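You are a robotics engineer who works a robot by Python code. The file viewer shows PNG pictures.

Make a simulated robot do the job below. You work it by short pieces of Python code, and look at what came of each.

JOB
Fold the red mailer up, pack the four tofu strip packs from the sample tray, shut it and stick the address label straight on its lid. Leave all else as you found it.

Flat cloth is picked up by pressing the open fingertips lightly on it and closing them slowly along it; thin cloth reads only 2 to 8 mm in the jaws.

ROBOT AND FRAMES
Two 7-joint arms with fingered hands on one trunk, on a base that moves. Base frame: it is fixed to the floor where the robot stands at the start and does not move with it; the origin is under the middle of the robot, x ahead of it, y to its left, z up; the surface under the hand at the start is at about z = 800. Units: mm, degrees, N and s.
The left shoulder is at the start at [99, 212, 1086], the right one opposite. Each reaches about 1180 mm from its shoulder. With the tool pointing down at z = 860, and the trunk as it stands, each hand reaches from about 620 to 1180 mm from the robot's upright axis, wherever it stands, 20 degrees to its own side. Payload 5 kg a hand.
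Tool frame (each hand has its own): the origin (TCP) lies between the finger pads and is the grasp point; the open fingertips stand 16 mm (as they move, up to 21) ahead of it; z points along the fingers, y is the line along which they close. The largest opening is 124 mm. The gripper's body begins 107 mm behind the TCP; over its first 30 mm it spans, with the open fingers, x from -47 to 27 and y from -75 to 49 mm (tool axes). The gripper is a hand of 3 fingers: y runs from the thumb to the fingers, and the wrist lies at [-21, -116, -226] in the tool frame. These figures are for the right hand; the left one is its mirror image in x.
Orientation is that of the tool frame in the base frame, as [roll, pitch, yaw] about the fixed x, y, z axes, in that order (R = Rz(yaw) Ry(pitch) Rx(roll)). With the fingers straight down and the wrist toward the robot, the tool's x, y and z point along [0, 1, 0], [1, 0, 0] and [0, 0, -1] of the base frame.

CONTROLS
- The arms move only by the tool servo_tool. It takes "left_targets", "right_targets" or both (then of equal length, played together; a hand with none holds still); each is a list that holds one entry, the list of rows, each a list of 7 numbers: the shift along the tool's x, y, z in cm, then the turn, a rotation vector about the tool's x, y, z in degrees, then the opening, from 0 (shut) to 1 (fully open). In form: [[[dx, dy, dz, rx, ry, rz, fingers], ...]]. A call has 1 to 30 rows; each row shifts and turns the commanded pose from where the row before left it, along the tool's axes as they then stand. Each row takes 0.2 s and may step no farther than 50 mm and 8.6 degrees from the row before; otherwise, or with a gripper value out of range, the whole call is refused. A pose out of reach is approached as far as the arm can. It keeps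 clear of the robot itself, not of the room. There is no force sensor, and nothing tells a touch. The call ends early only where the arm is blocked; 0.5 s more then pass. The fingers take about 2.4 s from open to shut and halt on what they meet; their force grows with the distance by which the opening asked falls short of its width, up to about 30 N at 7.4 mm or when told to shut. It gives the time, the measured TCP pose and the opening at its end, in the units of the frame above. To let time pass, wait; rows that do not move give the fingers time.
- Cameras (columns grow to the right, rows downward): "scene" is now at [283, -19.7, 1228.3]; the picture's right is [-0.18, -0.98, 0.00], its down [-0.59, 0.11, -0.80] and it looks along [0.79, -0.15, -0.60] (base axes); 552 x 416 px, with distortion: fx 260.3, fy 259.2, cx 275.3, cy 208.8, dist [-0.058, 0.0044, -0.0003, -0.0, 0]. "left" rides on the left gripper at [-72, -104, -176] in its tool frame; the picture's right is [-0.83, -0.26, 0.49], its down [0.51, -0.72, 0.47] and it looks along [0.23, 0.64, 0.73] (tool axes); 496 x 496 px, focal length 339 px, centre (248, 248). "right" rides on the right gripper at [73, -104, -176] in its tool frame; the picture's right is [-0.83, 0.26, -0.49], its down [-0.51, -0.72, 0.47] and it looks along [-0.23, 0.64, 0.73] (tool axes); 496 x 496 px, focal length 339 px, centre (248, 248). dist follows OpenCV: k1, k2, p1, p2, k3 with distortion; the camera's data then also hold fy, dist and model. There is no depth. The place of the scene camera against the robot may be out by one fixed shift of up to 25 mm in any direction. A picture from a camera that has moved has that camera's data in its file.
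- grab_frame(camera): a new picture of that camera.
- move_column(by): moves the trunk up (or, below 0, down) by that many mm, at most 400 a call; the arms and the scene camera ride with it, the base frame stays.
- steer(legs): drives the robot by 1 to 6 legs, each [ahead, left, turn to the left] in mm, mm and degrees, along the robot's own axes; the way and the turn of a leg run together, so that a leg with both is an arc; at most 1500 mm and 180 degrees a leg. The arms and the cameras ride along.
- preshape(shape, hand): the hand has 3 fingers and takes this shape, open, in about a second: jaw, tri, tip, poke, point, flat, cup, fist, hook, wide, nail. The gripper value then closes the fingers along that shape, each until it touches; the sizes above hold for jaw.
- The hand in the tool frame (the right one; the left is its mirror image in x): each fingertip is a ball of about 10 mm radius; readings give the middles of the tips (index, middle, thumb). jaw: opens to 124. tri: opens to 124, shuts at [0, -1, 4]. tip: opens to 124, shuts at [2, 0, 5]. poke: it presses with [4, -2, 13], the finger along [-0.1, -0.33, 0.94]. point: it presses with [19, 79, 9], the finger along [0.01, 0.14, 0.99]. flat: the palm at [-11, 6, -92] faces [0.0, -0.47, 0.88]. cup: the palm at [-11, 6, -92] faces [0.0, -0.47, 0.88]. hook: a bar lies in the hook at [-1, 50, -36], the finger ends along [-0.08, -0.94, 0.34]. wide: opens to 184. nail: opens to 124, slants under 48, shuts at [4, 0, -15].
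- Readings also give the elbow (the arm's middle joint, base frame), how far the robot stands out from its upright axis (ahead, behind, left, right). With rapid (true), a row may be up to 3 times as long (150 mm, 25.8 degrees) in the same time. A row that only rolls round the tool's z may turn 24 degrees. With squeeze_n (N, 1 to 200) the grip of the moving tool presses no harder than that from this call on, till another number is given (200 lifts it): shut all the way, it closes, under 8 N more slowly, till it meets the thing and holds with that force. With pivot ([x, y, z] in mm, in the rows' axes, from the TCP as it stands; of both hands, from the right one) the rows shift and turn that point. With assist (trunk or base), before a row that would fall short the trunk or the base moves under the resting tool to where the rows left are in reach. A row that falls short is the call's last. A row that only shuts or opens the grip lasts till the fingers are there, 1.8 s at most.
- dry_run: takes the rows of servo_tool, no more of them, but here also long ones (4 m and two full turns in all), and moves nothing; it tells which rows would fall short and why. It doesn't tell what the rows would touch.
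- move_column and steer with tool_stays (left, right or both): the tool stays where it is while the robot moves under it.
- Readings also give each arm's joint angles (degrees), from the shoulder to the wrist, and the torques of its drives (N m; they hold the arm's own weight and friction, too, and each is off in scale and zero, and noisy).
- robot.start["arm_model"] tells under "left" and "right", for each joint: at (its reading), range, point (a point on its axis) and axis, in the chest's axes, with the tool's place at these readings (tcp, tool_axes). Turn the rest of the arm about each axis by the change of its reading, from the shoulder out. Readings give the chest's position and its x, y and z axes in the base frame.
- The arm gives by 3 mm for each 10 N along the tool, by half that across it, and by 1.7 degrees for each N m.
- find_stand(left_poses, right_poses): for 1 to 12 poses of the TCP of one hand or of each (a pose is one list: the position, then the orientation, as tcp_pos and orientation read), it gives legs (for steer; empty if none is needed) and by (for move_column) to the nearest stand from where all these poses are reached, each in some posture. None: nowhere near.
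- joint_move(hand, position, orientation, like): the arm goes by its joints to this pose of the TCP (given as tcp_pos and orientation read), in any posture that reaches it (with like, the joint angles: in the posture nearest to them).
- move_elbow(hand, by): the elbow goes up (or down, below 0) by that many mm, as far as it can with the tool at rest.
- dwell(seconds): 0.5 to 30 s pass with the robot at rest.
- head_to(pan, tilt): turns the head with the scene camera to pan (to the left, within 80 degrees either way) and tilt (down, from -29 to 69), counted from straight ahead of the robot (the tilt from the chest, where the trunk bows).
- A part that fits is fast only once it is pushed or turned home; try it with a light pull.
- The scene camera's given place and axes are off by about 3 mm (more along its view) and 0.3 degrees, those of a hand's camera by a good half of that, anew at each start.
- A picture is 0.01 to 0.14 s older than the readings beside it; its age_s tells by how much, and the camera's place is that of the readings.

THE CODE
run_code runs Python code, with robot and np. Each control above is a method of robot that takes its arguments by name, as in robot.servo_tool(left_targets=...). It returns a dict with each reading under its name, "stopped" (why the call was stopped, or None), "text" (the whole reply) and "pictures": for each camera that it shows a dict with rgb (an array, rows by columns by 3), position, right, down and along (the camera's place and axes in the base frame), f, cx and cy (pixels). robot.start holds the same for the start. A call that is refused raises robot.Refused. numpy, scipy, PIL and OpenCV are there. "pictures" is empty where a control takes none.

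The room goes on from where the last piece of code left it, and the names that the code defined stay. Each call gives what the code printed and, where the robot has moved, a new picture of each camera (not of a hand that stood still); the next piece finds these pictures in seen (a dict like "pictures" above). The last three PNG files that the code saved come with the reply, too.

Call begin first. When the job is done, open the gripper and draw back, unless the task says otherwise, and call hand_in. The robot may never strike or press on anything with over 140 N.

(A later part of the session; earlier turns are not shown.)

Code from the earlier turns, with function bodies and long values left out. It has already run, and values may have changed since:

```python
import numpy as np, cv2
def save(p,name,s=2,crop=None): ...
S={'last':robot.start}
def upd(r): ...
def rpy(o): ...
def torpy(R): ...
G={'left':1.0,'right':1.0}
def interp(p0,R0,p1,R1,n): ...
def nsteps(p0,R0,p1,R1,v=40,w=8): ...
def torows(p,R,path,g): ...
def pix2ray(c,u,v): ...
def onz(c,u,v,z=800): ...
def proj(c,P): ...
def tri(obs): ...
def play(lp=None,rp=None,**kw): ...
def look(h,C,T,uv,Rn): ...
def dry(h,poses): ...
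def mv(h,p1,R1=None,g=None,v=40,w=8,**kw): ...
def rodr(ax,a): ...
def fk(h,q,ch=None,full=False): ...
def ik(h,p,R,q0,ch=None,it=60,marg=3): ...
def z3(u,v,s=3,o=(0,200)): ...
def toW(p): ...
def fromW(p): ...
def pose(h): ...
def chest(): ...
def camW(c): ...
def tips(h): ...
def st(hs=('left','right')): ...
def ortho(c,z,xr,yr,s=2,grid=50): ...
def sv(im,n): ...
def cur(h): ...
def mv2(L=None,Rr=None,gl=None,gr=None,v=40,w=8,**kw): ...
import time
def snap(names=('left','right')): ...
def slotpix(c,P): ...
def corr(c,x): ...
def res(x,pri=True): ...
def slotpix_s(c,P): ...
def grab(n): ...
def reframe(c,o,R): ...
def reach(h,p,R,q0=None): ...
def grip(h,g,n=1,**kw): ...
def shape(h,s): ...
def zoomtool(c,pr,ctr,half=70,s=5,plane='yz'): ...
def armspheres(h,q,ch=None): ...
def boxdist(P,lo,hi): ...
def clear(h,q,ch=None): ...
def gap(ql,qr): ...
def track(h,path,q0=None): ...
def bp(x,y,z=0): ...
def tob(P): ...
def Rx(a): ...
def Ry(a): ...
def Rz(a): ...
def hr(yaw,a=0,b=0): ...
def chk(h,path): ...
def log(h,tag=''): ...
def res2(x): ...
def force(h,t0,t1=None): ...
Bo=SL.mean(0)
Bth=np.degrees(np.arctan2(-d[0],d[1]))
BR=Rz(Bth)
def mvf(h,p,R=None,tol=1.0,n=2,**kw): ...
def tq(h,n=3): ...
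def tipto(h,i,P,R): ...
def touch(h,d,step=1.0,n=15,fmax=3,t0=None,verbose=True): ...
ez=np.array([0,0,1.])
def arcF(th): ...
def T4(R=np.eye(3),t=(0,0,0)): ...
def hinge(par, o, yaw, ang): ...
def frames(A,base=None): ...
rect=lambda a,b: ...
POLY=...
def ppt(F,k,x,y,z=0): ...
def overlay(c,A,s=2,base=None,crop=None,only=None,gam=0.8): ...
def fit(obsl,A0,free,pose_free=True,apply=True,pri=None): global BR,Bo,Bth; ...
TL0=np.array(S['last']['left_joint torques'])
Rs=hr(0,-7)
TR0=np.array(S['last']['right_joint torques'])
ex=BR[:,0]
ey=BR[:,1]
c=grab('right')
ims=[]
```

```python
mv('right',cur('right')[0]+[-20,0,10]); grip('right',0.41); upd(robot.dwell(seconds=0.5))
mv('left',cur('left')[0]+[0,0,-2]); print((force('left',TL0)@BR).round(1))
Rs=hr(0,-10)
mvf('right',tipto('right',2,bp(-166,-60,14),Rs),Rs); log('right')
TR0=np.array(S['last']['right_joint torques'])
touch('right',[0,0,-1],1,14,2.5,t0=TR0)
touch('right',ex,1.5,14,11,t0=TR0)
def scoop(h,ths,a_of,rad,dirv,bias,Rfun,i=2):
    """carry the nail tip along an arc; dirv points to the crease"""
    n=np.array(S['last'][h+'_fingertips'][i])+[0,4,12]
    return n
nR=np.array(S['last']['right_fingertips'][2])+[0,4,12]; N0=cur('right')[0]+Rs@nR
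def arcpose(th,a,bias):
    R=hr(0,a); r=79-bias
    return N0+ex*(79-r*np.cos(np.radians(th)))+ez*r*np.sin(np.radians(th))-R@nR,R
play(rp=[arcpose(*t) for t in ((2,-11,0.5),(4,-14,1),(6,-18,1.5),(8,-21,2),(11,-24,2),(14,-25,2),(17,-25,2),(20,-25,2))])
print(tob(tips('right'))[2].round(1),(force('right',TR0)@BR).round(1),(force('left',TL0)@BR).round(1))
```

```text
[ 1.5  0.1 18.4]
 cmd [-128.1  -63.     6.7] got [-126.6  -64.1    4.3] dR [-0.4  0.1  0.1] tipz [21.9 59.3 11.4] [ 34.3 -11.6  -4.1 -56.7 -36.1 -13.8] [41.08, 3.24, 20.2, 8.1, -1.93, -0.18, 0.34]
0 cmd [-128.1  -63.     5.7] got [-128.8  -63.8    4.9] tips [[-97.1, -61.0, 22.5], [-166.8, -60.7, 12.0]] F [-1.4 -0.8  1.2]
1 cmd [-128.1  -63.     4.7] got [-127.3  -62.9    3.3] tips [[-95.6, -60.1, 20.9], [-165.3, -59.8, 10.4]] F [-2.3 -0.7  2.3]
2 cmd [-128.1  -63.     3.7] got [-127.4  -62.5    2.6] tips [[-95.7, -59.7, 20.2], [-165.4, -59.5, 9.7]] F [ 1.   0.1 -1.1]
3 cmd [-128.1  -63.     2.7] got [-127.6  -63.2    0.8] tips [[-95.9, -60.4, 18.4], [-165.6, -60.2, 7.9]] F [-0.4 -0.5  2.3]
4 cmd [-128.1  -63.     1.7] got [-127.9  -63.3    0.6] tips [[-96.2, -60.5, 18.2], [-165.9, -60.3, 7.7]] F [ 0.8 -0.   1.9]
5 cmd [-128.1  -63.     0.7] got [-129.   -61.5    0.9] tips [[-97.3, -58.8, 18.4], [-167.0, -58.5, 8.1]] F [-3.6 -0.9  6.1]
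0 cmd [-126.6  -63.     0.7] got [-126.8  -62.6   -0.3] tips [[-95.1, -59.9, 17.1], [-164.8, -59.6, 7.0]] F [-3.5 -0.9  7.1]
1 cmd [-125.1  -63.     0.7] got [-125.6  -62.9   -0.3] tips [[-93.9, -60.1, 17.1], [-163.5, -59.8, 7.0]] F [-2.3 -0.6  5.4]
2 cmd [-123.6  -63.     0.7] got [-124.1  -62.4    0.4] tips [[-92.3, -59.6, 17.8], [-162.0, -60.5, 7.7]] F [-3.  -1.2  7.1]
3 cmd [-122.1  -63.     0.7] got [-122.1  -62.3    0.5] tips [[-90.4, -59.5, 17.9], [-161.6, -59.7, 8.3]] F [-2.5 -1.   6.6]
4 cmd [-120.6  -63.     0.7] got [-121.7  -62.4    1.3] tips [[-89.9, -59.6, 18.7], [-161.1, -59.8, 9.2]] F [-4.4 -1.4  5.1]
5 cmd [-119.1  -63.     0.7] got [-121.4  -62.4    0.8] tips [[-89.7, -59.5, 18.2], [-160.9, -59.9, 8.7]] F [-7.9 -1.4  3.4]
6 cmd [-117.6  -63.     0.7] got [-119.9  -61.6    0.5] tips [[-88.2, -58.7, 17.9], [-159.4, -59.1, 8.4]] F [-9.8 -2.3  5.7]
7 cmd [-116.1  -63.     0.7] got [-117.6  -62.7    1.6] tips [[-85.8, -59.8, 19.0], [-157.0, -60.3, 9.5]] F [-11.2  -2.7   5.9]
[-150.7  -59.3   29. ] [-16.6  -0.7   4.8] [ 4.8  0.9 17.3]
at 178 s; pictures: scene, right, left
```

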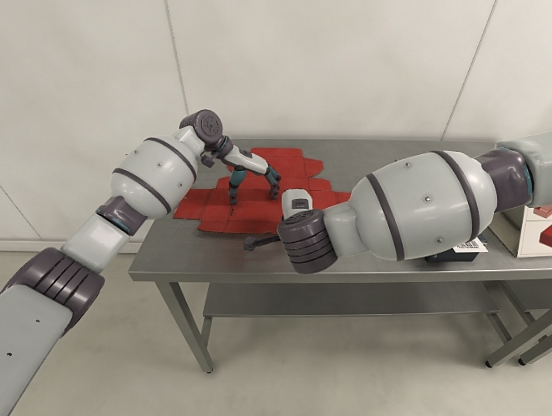

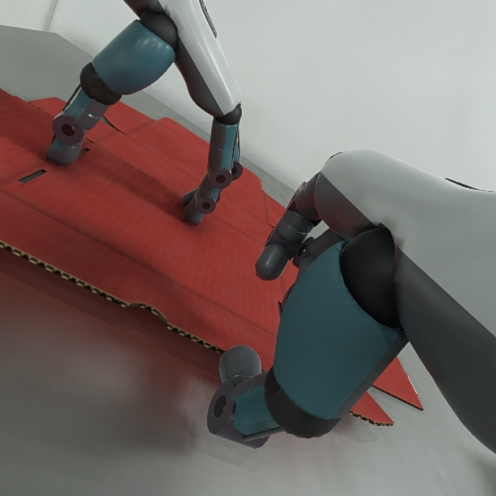

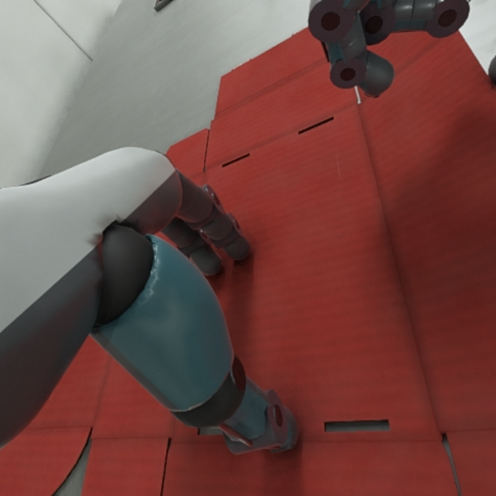

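```python
play(rp=[arcpose(t,-25+(t-20)*0.3,2) for t in range(24,71,4)])
print(tob(tips('right'))[2].round(1),(force('right',TR0)@BR).round(1),(force('left',TL0)@BR).round(1))
c=grab('right'); sv(overlay(c,{'F':65},2),'a.png')
mv('right',cur('right')[0]-ex*18+ez*3); mv('right',cur('right')[0]-ex*15+ez*20); upd(robot.dwell(seconds=1))
c=grab('right'); sv(overlay(c,{'F':45},2),'b.png')
```

```text
[-105.7  -59.7   75.9] [-11.1  -0.3   5.6] [ 5.2 -0.4 16.3]
at 183 s; pictures: scene, right, a.png, b.png
```

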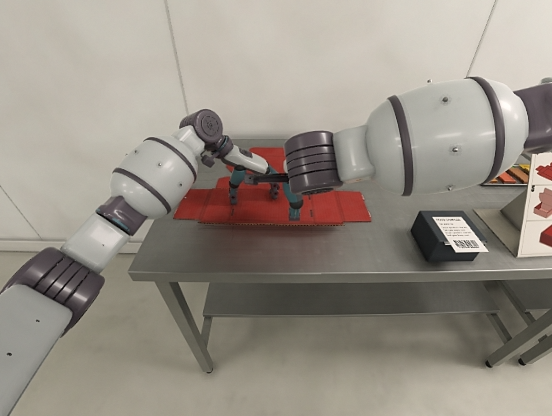

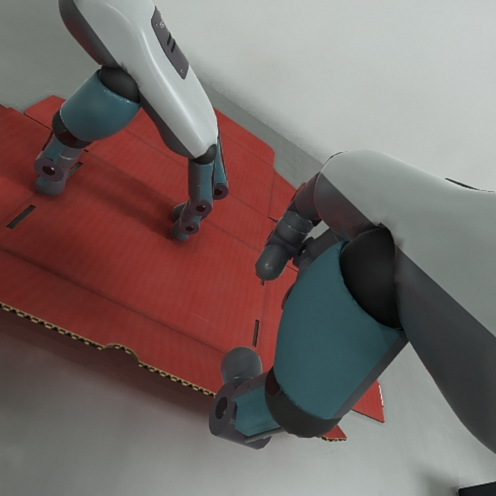

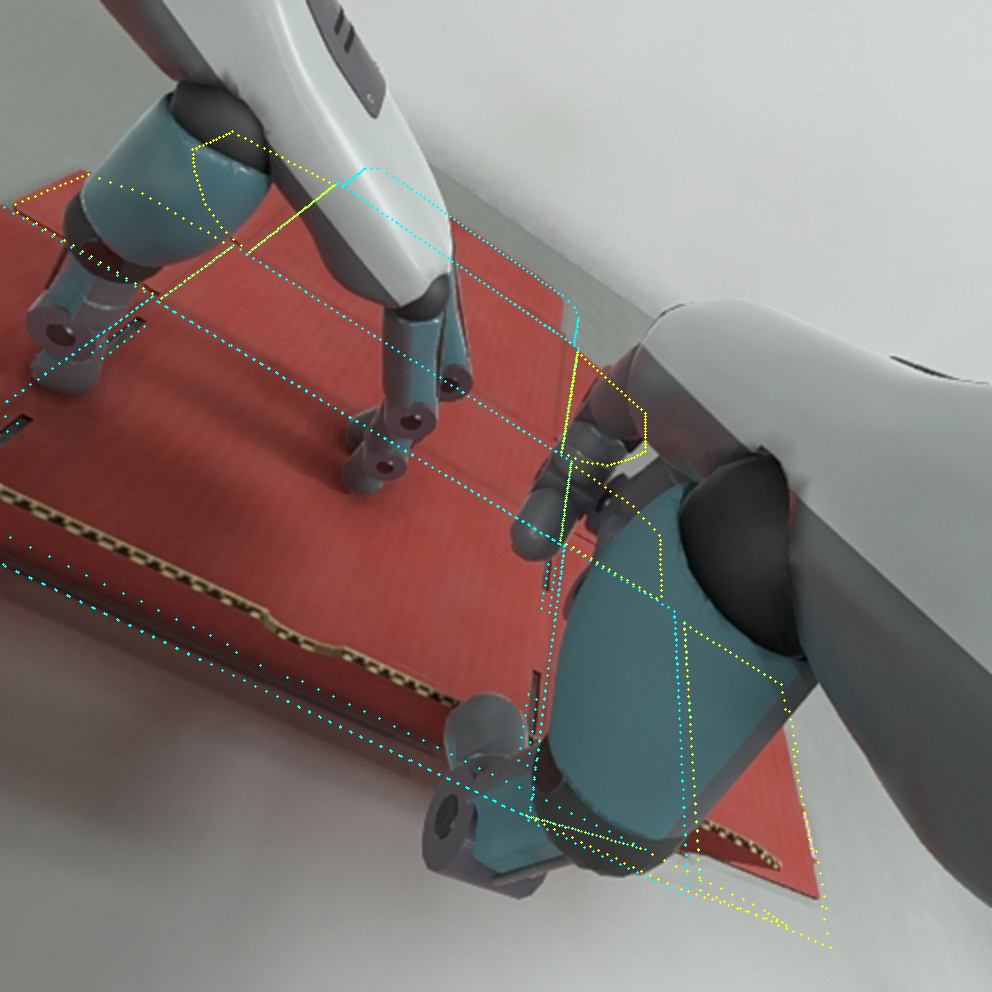

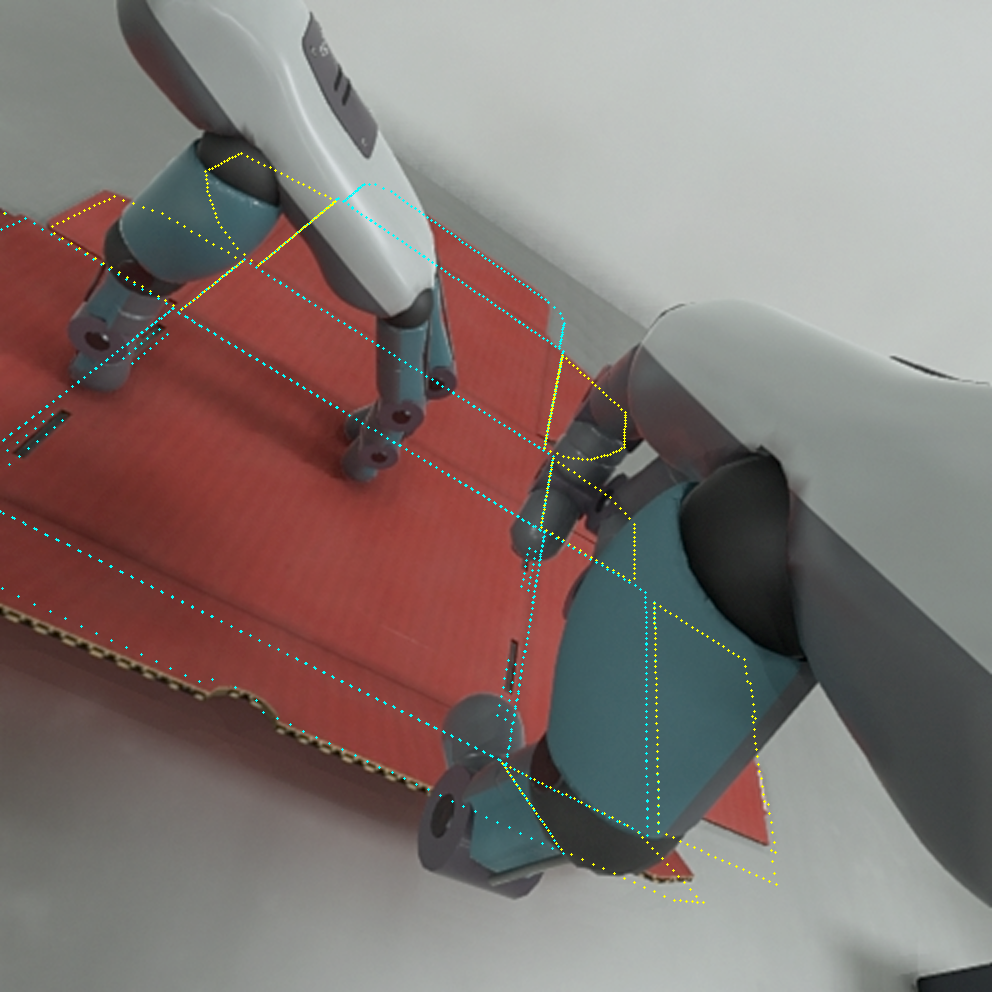

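```python
from scipy.optimize import minimize
from scipy.ndimage import map_coordinates
from matplotlib.path import Path as MPath
```

```text
Traceback (most recent call last):
  File "code42", line 4, in <module>
    from matplotlib.path import Path as MPath
ModuleNotFoundError: No module named 'matplotlib'
at 183 s; pictures: none, as the robot has not moved
```

```python
from scipy.optimize import minimize
from scipy.ndimage import map_coordinates
Bo[2]=803.0; TZ=800.0
SLOTS=[np.array([(a*25.2,b*112),(a*56.4,b*112),(a*56.4,b*116.5),(a*25.2,b*116.5)]) for a in (1,-1) for b in (1,-1)]
def samples(P,skip=(),st=5):
    o=[]
    for i in range(len(P)):
        if i in skip: continue
        a,b=P[i],P[(i+1)%len(P)]; n=max(1,int(round(np.linalg.norm(b-a)/st)))
        o+= [a+(b-a)*(t+0.5)/n for t in range(n)]
    return np.array(o).reshape(-1,2)
SAMP={k:samples(P) for k,P in POLY.items()}
SAMP['slots']=np.vstack([samples(s,(1,3),3) for s in SLOTS])
def inpoly(P,Q):
    x,y=Q[:,0],Q[:,1]; ins=np.zeros(len(Q),bool)
    for i in range(len(P)):
        (x1,y1),(x2,y2)=P[i],P[(i+1)%len(P)]
        if y1!=y2: ins^=((y1>y)!=(y2>y))&(x<(x2-x1)*(y-y1)/(y2-y1)+x1)
    return ins
def pts3(F,k,Q,z=0): M=F['floor' if k=='slots' else k]; return Q@M[:3,:2].T+M[:3,3]+z*M[:3,2]
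def render(c,F,zoff=(0,-3)):
    m=np.zeros(c['rgb'].shape[:2],np.uint8)
    for k,P in POLY.items():
        Q=pts3(F,k,samples(P,st=20) if False else P)
        if ((Q-c['position'])@c['along']).min()<20: continue
        cv2.fillPoly(m,[np.round(proj(c,Q)*8).astype(np.int32)],1,shift=3)
    return m
def visible(c,F,k,X):
    v=((X-c['position'])@c['along'])>30
    for j,P in POLY.items():
        if j==k or (k=='slots' and j=='floor'): continue
        M=F[j]; o=(c['position']-M[:3,3])@M[:3,:3]; L=(X-M[:3,3])@M[:3,:3]
        den=o[2]-L[:,2]; t=np.where(np.abs(den)>1e-6,o[2]/np.where(np.abs(den)>1e-6,den,1),2)
        hit=o+(L-o)*t[:,None]; far=np.linalg.norm(L-hit,axis=1)>5
        v&=~((t>0)&(t<1)&far&inpoly(P,hit[:,:2]))
    return v
def edgemap(c):
    if '_e' in c: return c['_e']
    im=cv2.GaussianBlur(c['rgb'].astype(np.float32),(0,0),0.7)
    red=(im[...,0]-np.maximum(im[...,1],im[...,2]))/(im[...,0]+15)
    red=np.clip(red/0.5,0,1); near=cv2.dilate((red>0.7).astype(np.uint8),np.ones((5,5),np.uint8))
    lr=np.log(im[...,0]+10)
    g=lambda a:np.hypot(cv2.Sobel(a,cv2.CV_32F,1,0),cv2.Sobel(a,cv2.CV_32F,0,1))/8
    e=np.clip(np.maximum(g(red)/0.2,g(lr)/0.07),0,1)*near
    c['_e']=[cv2.GaussianBlur(e,(0,0),s) for s in (4,2,0.8)]; return c['_e']
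def score(cams,A,base,lev,vis=None,keys=None):
    F=frames(A,base); s=0; nv={}
    for i,c in enumerate(cams):
        E=edgemap(c)[lev]
        for k in (keys or SAMP):
            X=pts3(F,k,SAMP[k])
            v=visible(c,F,k,X) if vis is None else vis[i,k]
            nv[i,k]=v
            if v.any():
                uv=proj(c,X[v]); s+=map_coordinates(E,[uv[:,1],uv[:,0]],order=1,cval=0).sum()*(2 if k=='slots' else 1)
    return s,nv
def afit(cams,A0,free=(),pose_free=True,keys=None,levs=(0,1,2),apply=True):
    global Bo,BR,Bth,ex,ey
    free=list(free); x=np.r_[0,0,0,[A0.get(k,0) for k in free]].astype(float); x00=x.copy()
    def mk(x):
        A=dict(A0); A.update(dict(zip(free,x[3:]))); return A,T4(Rz(Bth+x[2]),Bo+[x[0],x[1],0])
    idx=list(range(0 if pose_free else 3,len(x))); sc=np.r_[1,1,0.4,[1.0]*len(free)]
    for lev in levs:
        step=(4,2,0.7)[lev]
        s,vis=score(cams,*mk(x),lev,keys=keys)
        for it in range(14):
            imp=False
            for i in idx:
                for d in (1,-1):
                    y=x.copy(); y[i]+=d*step*sc[i]; t=score(cams,*mk(y),lev,vis,keys)[0]
                    if t>s: x,s,imp=y,t,True; break
            if not imp:
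                if step<(2.5,1.2,0.4)[lev]: break
                step/=2
    A,base=mk(x); A={k:round(float(v),1) for k,v in A.items()}
    print('shift',x[:3].round(1),{k:A[k] for k in free},'score',round(s))
    if apply: Bo=base[:3,3].copy(); Bth=Bth+x[2]; BR=Rz(Bth); ex,ey=BR[:,0],BR[:,1]; print('Bo',Bo.round(1),round(Bth,1))
    return A
t=time.time(); cams=[grab(n) for n in ('right','left','scene')]
A=afit(cams,{'F':38},['F']); print(time.time()-t)
def show(cams,A,s=2,**kw):
    for c,n in zip(cams,'abc'): sv(overlay(c,A,s,**kw),n+'.png')
sv(np.hstack([overlay(c,A,1.8) for c in cams[:2]]),'a.png')
```

```text
shift [10.   0.4  2.3] {'F': 36.6} score 1838
Bo [865.3  28.1 803. ] -1.4
5.032176494598389
at 183 s; pictures: a.png
```

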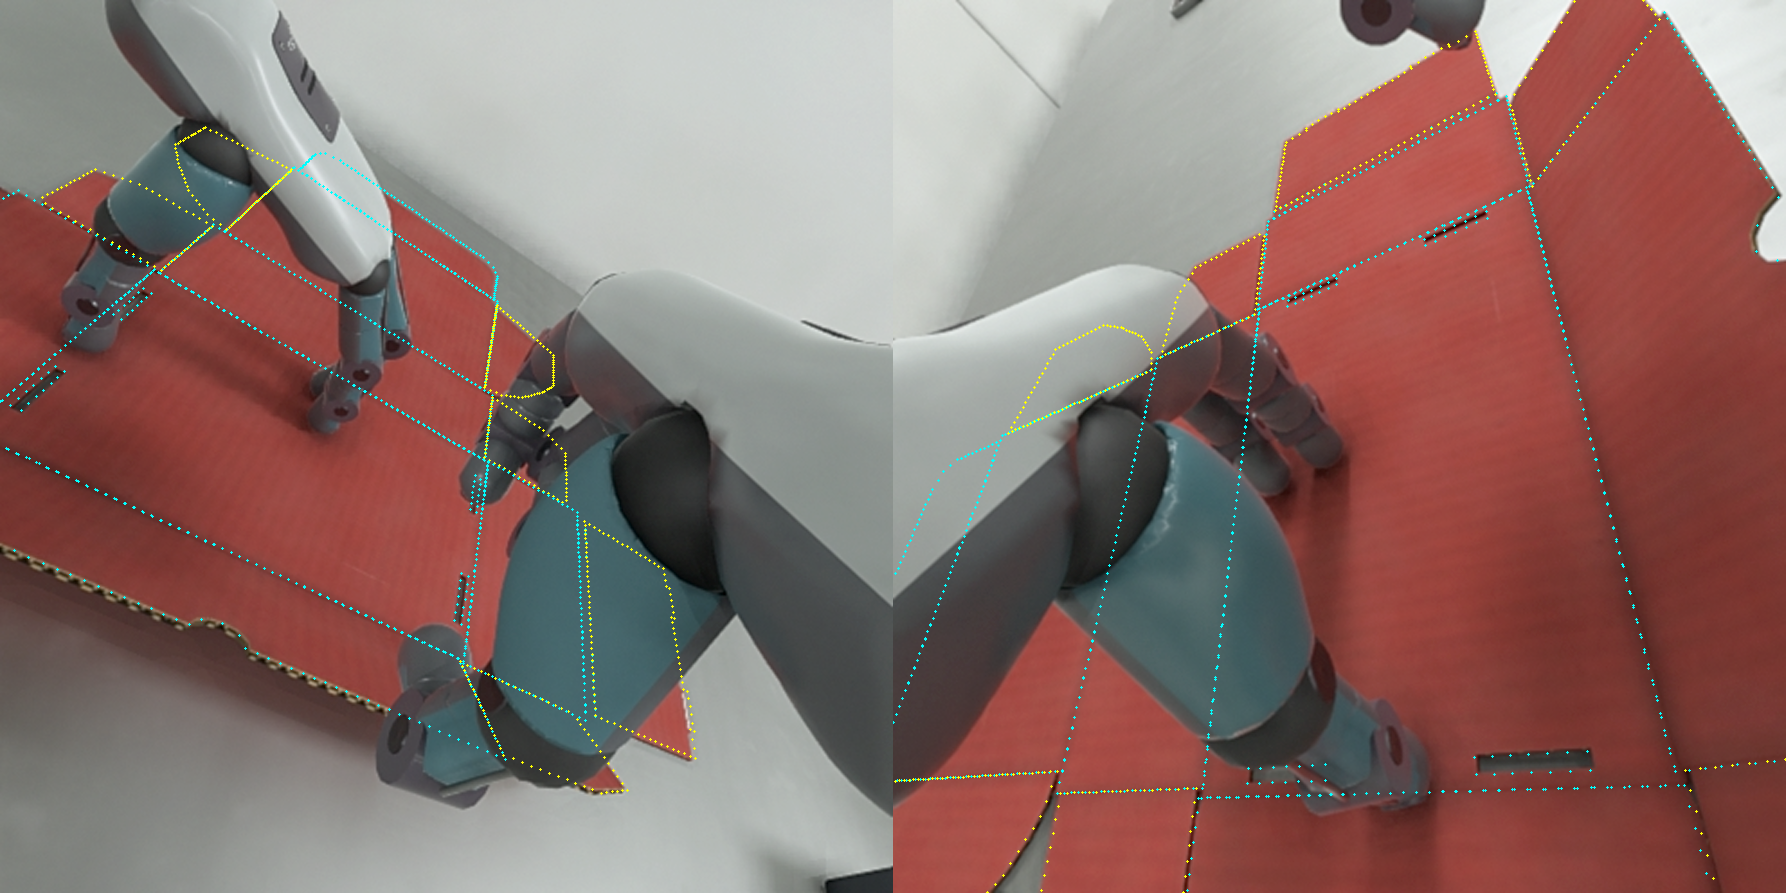

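```python
T0={}
def hold(h,x,y,yaw,g,F=18,a=0,b=0,z0=22):
    R=hr(yaw,a,b)
    if abs(G[h]-g)>0.01: grip(h,g)
    mvf(h,bp(x,y,z0),R,tol=1.5,n=1); T0[h]=np.array(S['last'][h+'_joint torques'])
    ok=touch(h,[0,0,-1],2,16,F,t0=T0[h],verbose=False)
    print('hold',h,ok,(force(h,T0[h])@BR).round(1),tob(tips(h)).round(0).tolist())
def lift(h,dz=20,dx=0,dy=0):
    p,R=pose(h); c=cur(h); mv(h,np.array([c[0][0],c[0][1],p[2]])+ez*dz+ex*dx+ey*dy,c[1])
lift('left',15); hold('left',38,45,-85,0.8)
def onpanel(A,k,ang,r,y,off=13,key=None):
    """ball centre on the outer face of panel k"""
    B=dict(A); B[key or k]=ang; return ppt(frames(B),k,r,y,-off)
def pushpath(h,i,A,k,angs,r0,y,Rf,off=13,roll=8):
    n=np.array(S['last'][h+'_fingertips'][i]); out=[]
    for t in angs:
        R=Rf(t) if callable(Rf) else Rf
        out.append((onpanel(A,k,t,r0-roll*np.radians(t-angs[0]),y,off)-R@n,R))
    return out
Rs=hr(0,-10)
pa=pushpath('right',2,A,'F',[30]+list(range(35,121,5)),66,70,Rs)
pre=(pa[0][0]-ex*35,Rs)
chk('right',[pre]+pa[::4])
mv('right',pre[0]+ez*50,Rs); mvf('right',*pre); mv('right',*pa[0]); T0['right']=np.array(S['last']['right_joint torques'])
play(rp=pa[1:]); print((force('right',T0['right'])@BR).round(1),(force('left',T0['left'])@BR).round(1))
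cams=[grab(n) for n in ('right','left','scene')]; A=afit(cams,{'F':120},['F'])
sv(np.hstack([overlay(c,A,1.8) for c in cams[:2]]),'a.png')
```

```text
hold left True [-2.6 -1.1 18.4] [[32.0, -15.0, 11.0], [56.0, -12.0, 12.0], [30.0, 106.0, 10.0]]
right err 0.0 {'table': 53, 'disp': 149, 'card': 291} gap 57 [132, 32, -115, 104, -138, 63, -86]
[-6.8 -1.6 -0.1] [ 4.6 -0.6 19.6]
shift [ 0.6 -1.   1.3] {'F': 116.0} score 1555
Bo [866.   27.1 803. ] -0.1
at 201 s; pictures: scene, right, left, a.png
```

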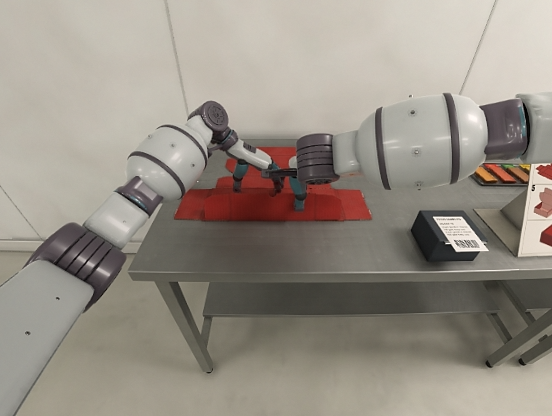

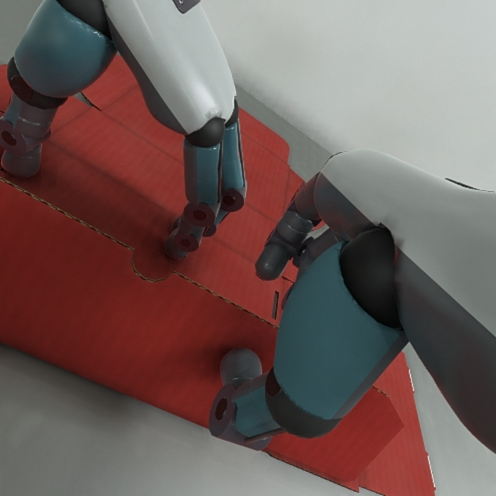

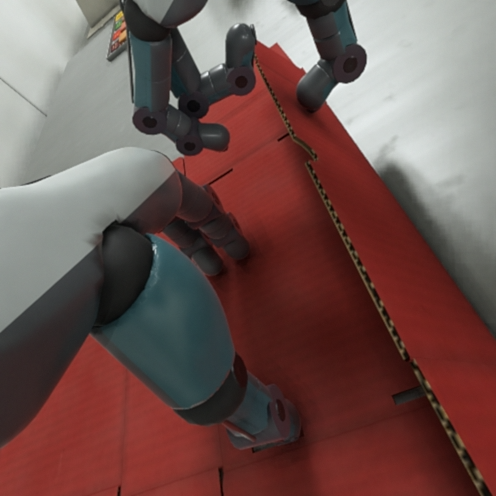

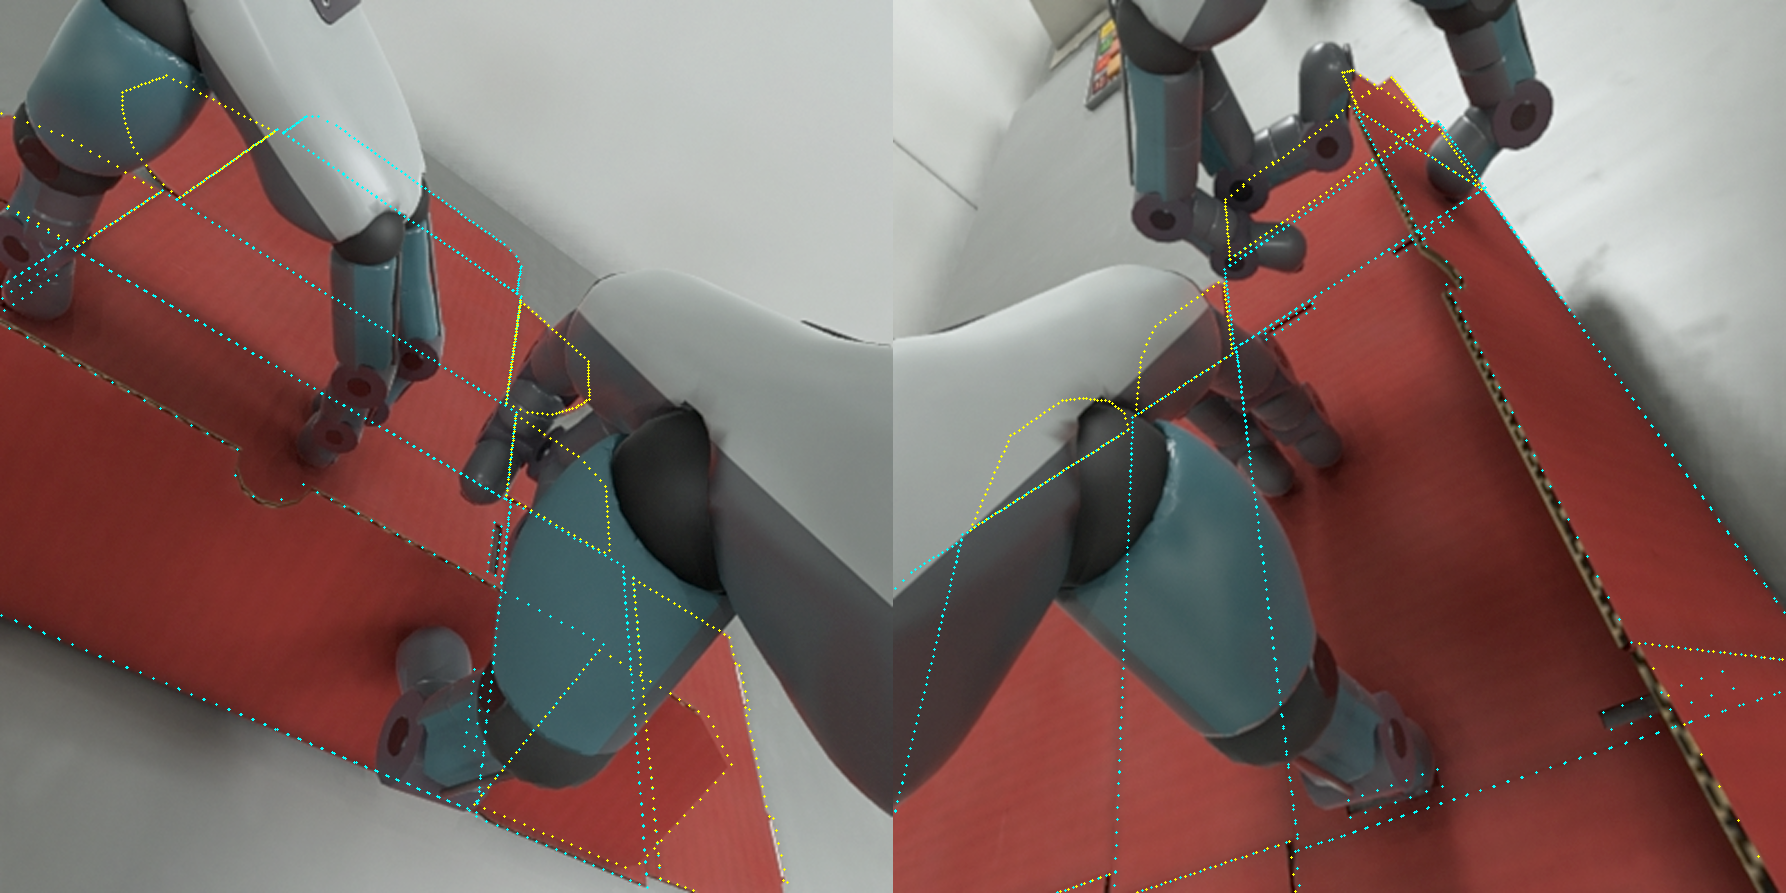

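```python
def meas(free,A0=None,names=('right','left','scene'),pic=True,**kw):
    global A,cams
    cams=[grab(n) for n in names]; B=dict(A); B.update(A0 or {}); A=afit(cams,B,free,**kw)
    if pic:
        sv(np.hstack([overlay(c,A,1.8) for c in cams if 'dist' not in c]),'a.png')
    return A
play(rp=pa[::-1][1:10]); upd(robot.dwell(seconds=0.5))
meas(['F'],{'F':85},pic=False)
upd(robot.dwell(seconds=10)); meas(['F'])
```

```text
shift [-0.7  0.4  0. ] {'F': 77.7} score 1602
Bo [865.3  27.5 803. ] -0.1
shift [ 0.3 -1.   0. ] {'F': 74.7} score 1597
Bo [865.6  26.5 803. ] -0.1
at 214 s; pictures: scene, right, a.png
```

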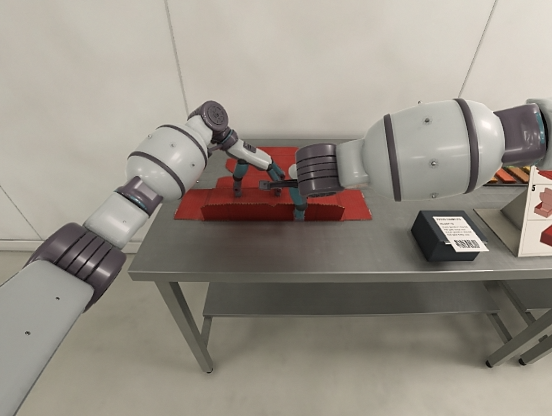

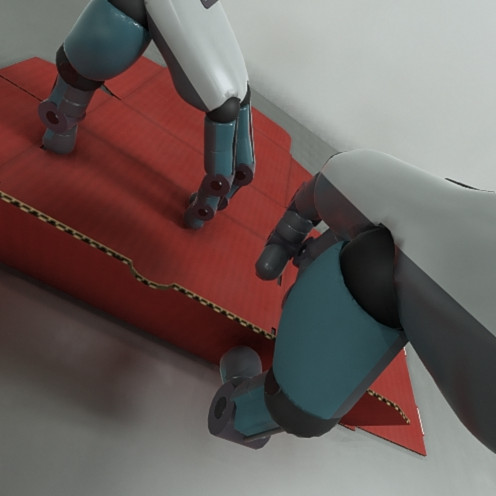

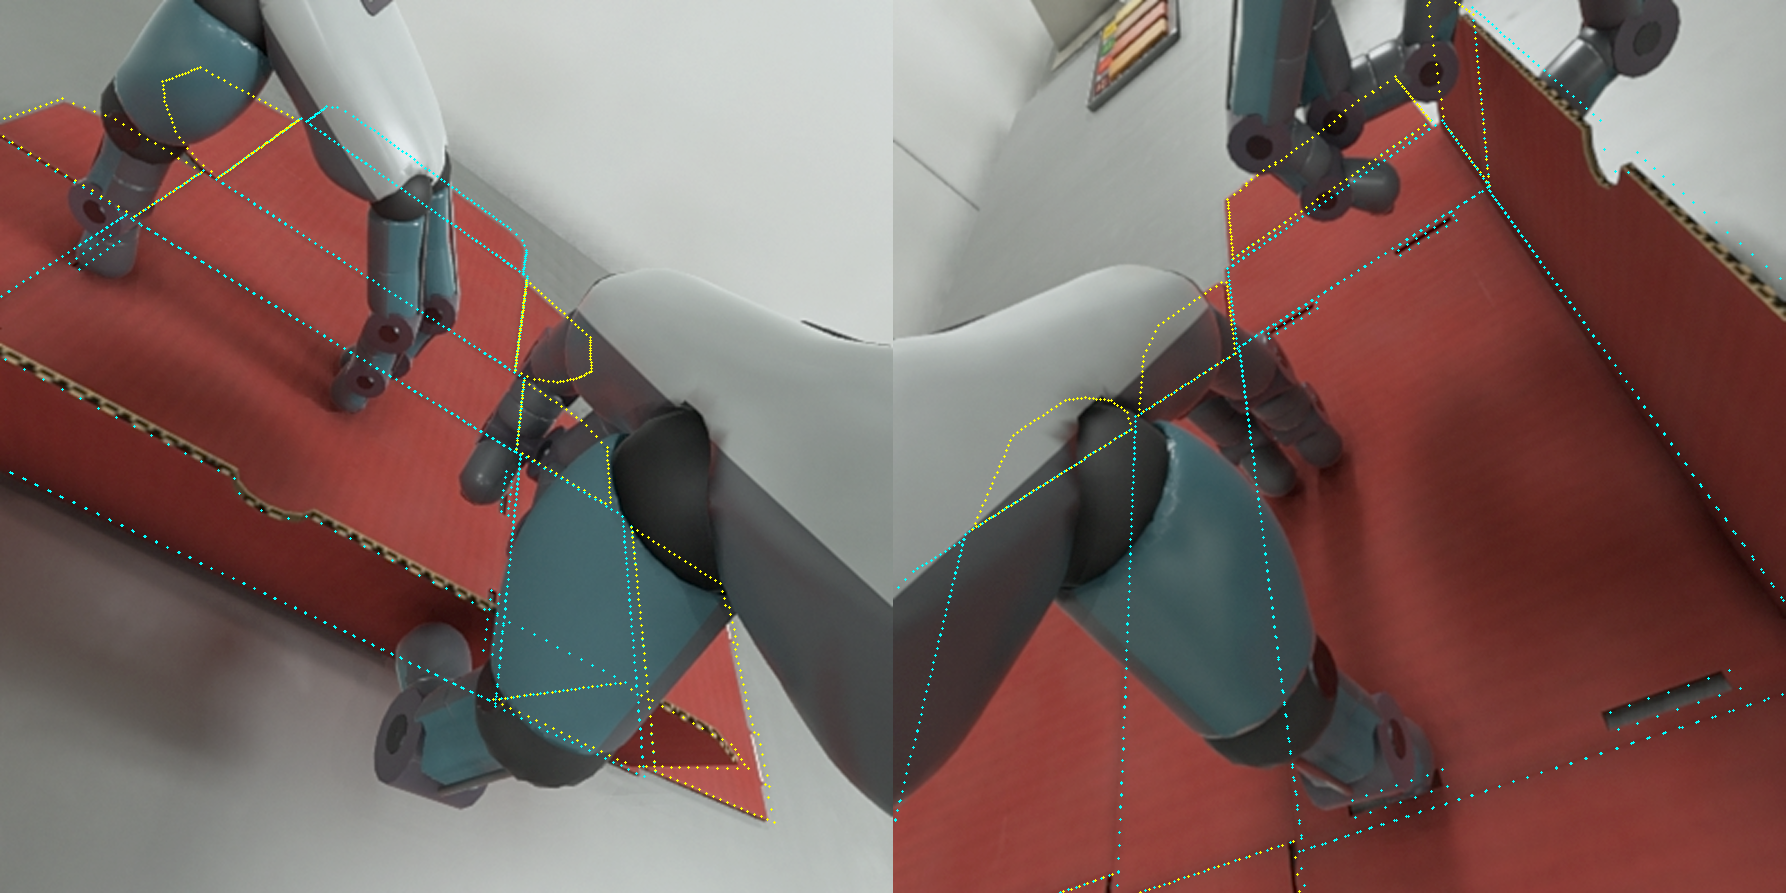

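```python
Bo[2]=801.5   # model now lies in the board's mid-plane
mv('right',cur('right')[0]-ex*12); meas(['F'],{'F':78},pic=False)
pa=pushpath('right',2,A,'F',list(range(70,135,4)),62,70,Rs,off=11.5)
play(rp=pa); upd(robot.dwell(seconds=2)); print((force('right',T0['right'])@BR).round(1),(force('left',T0['left'])@BR).round(1))
meas(['F'],{'F':130},pic=False)
play(rp=pa[::-1][1:]); upd(robot.dwell(seconds=0.5))
meas(['F'],{'F':90},pic=False)
upd(robot.dwell(seconds=15)); meas(['F'])
```

```text
shift [ 1.6 -0.6  0.1] {'F': 76.7} score 1598
Bo [867.2  25.8 801.5] 0.1
[-7.3 -1.5  2.9] [ 2.9 -0.8 16.9]
shift [-1.4 -0.6  0. ] {'F': 137.0} score 1516
Bo [865.9  25.2 801.5] 0.1
shift [ 1.3  0.4 -0.4] {'F': 90.7} score 1582
Bo [867.2  25.5 801.5] -0.3
shift [ 0.  -0.4  0.1] {'F': 91.7} score 1571
Bo [867.2  25.2 801.5] -0.2
at 240 s; pictures: scene, right, a.png
```

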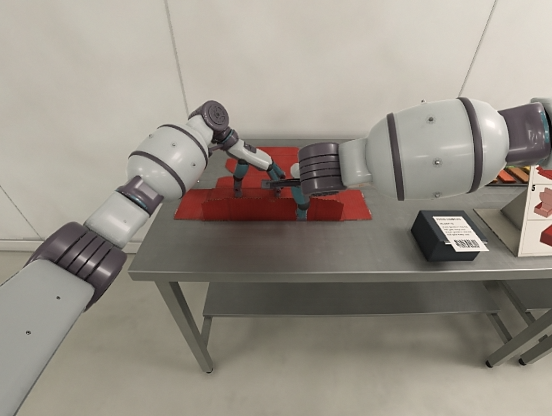

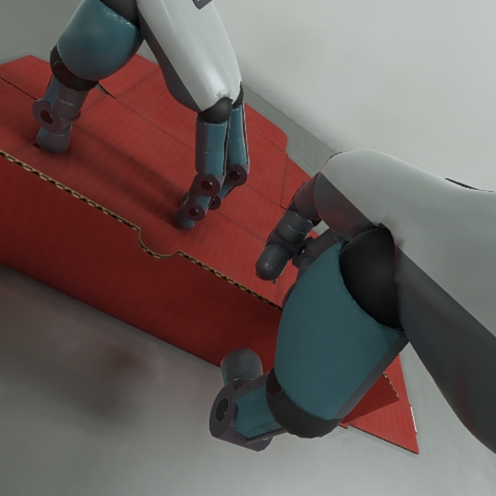

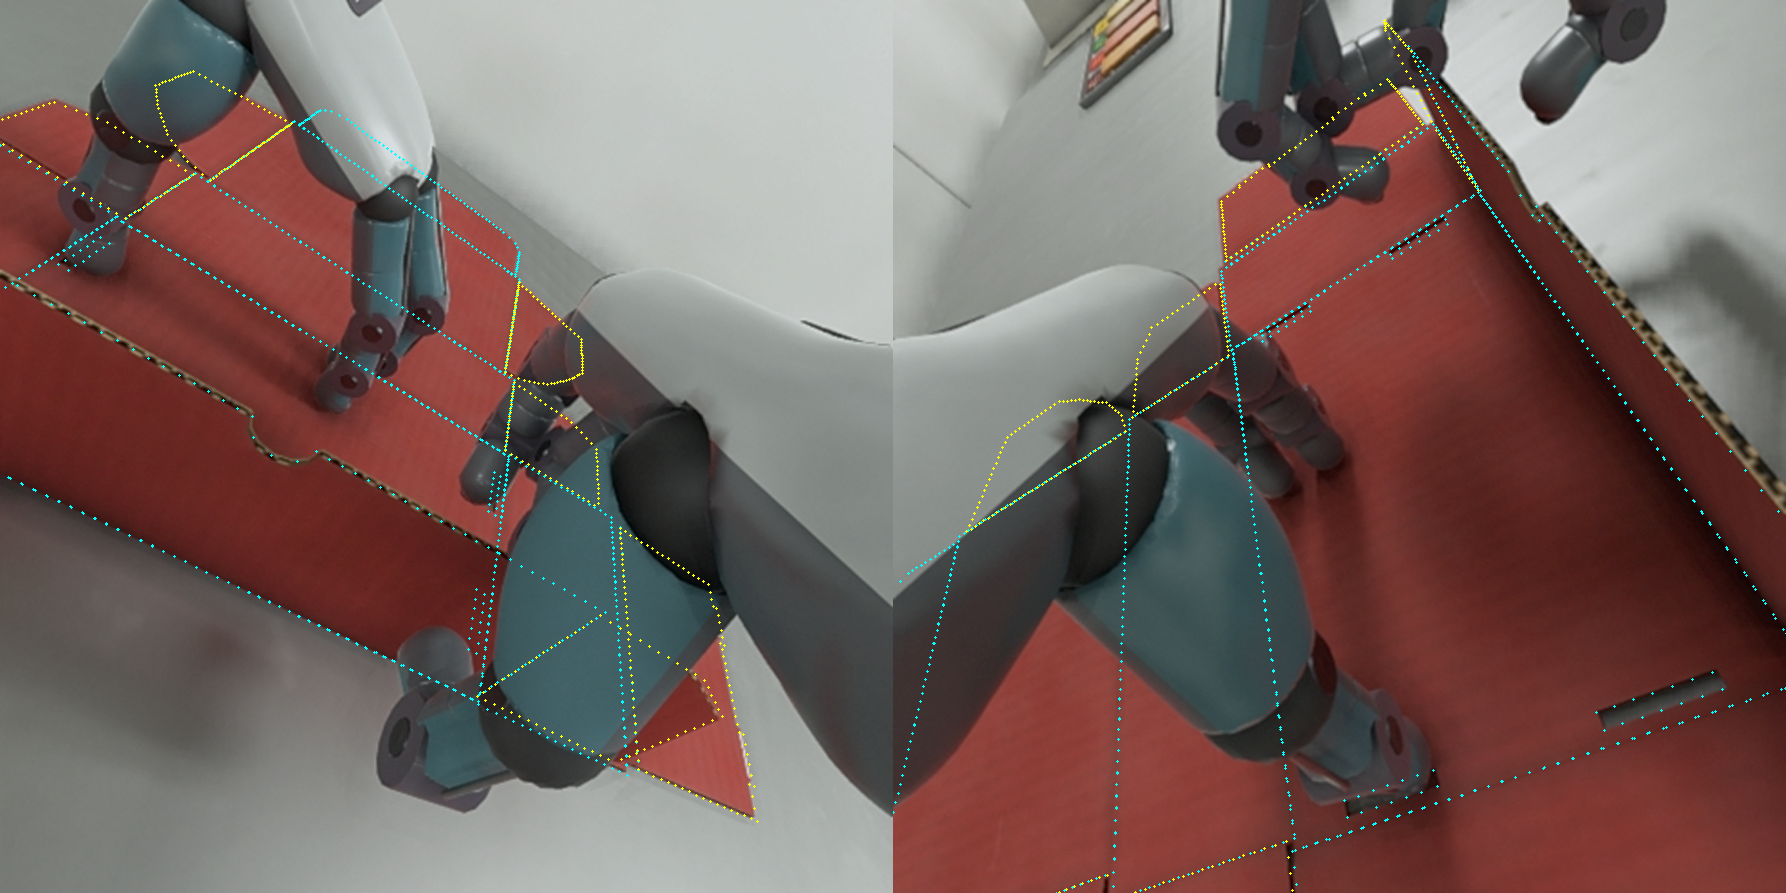

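```python
A['F']=90.5
mv('right',cur('right')[0]+ez*70); mv('right',[780,-170,1020],hr(10,0))
mv('left',cur('left')[0]+ez*3); print((force('left',T0['left'])@BR).round(1))
p0=pose('left')[0]
mv('left',cur('left')[0]+np.array([0,40,0]),v=8); print(pose('left')[0]-p0,(force('left',T0['left'])@BR).round(1))
Bo+=[0,36,0]; meas([])
cs=cams[2]; sv(ortho(cs,800,(550,1400),(-300,500),1.2),'b.png')
```

```text
[ 0.7 -1.7 15.7]
[-0.64435663 37.83853597  1.6       ] [ 0.6 -5.7 13.2]
shift [ 0.4 -3.7 -1.6] {} score 1935
Bo [867.5  57.5 801.5] -1.8
at 245 s; pictures: scene, right, left, a.png, b.png
```

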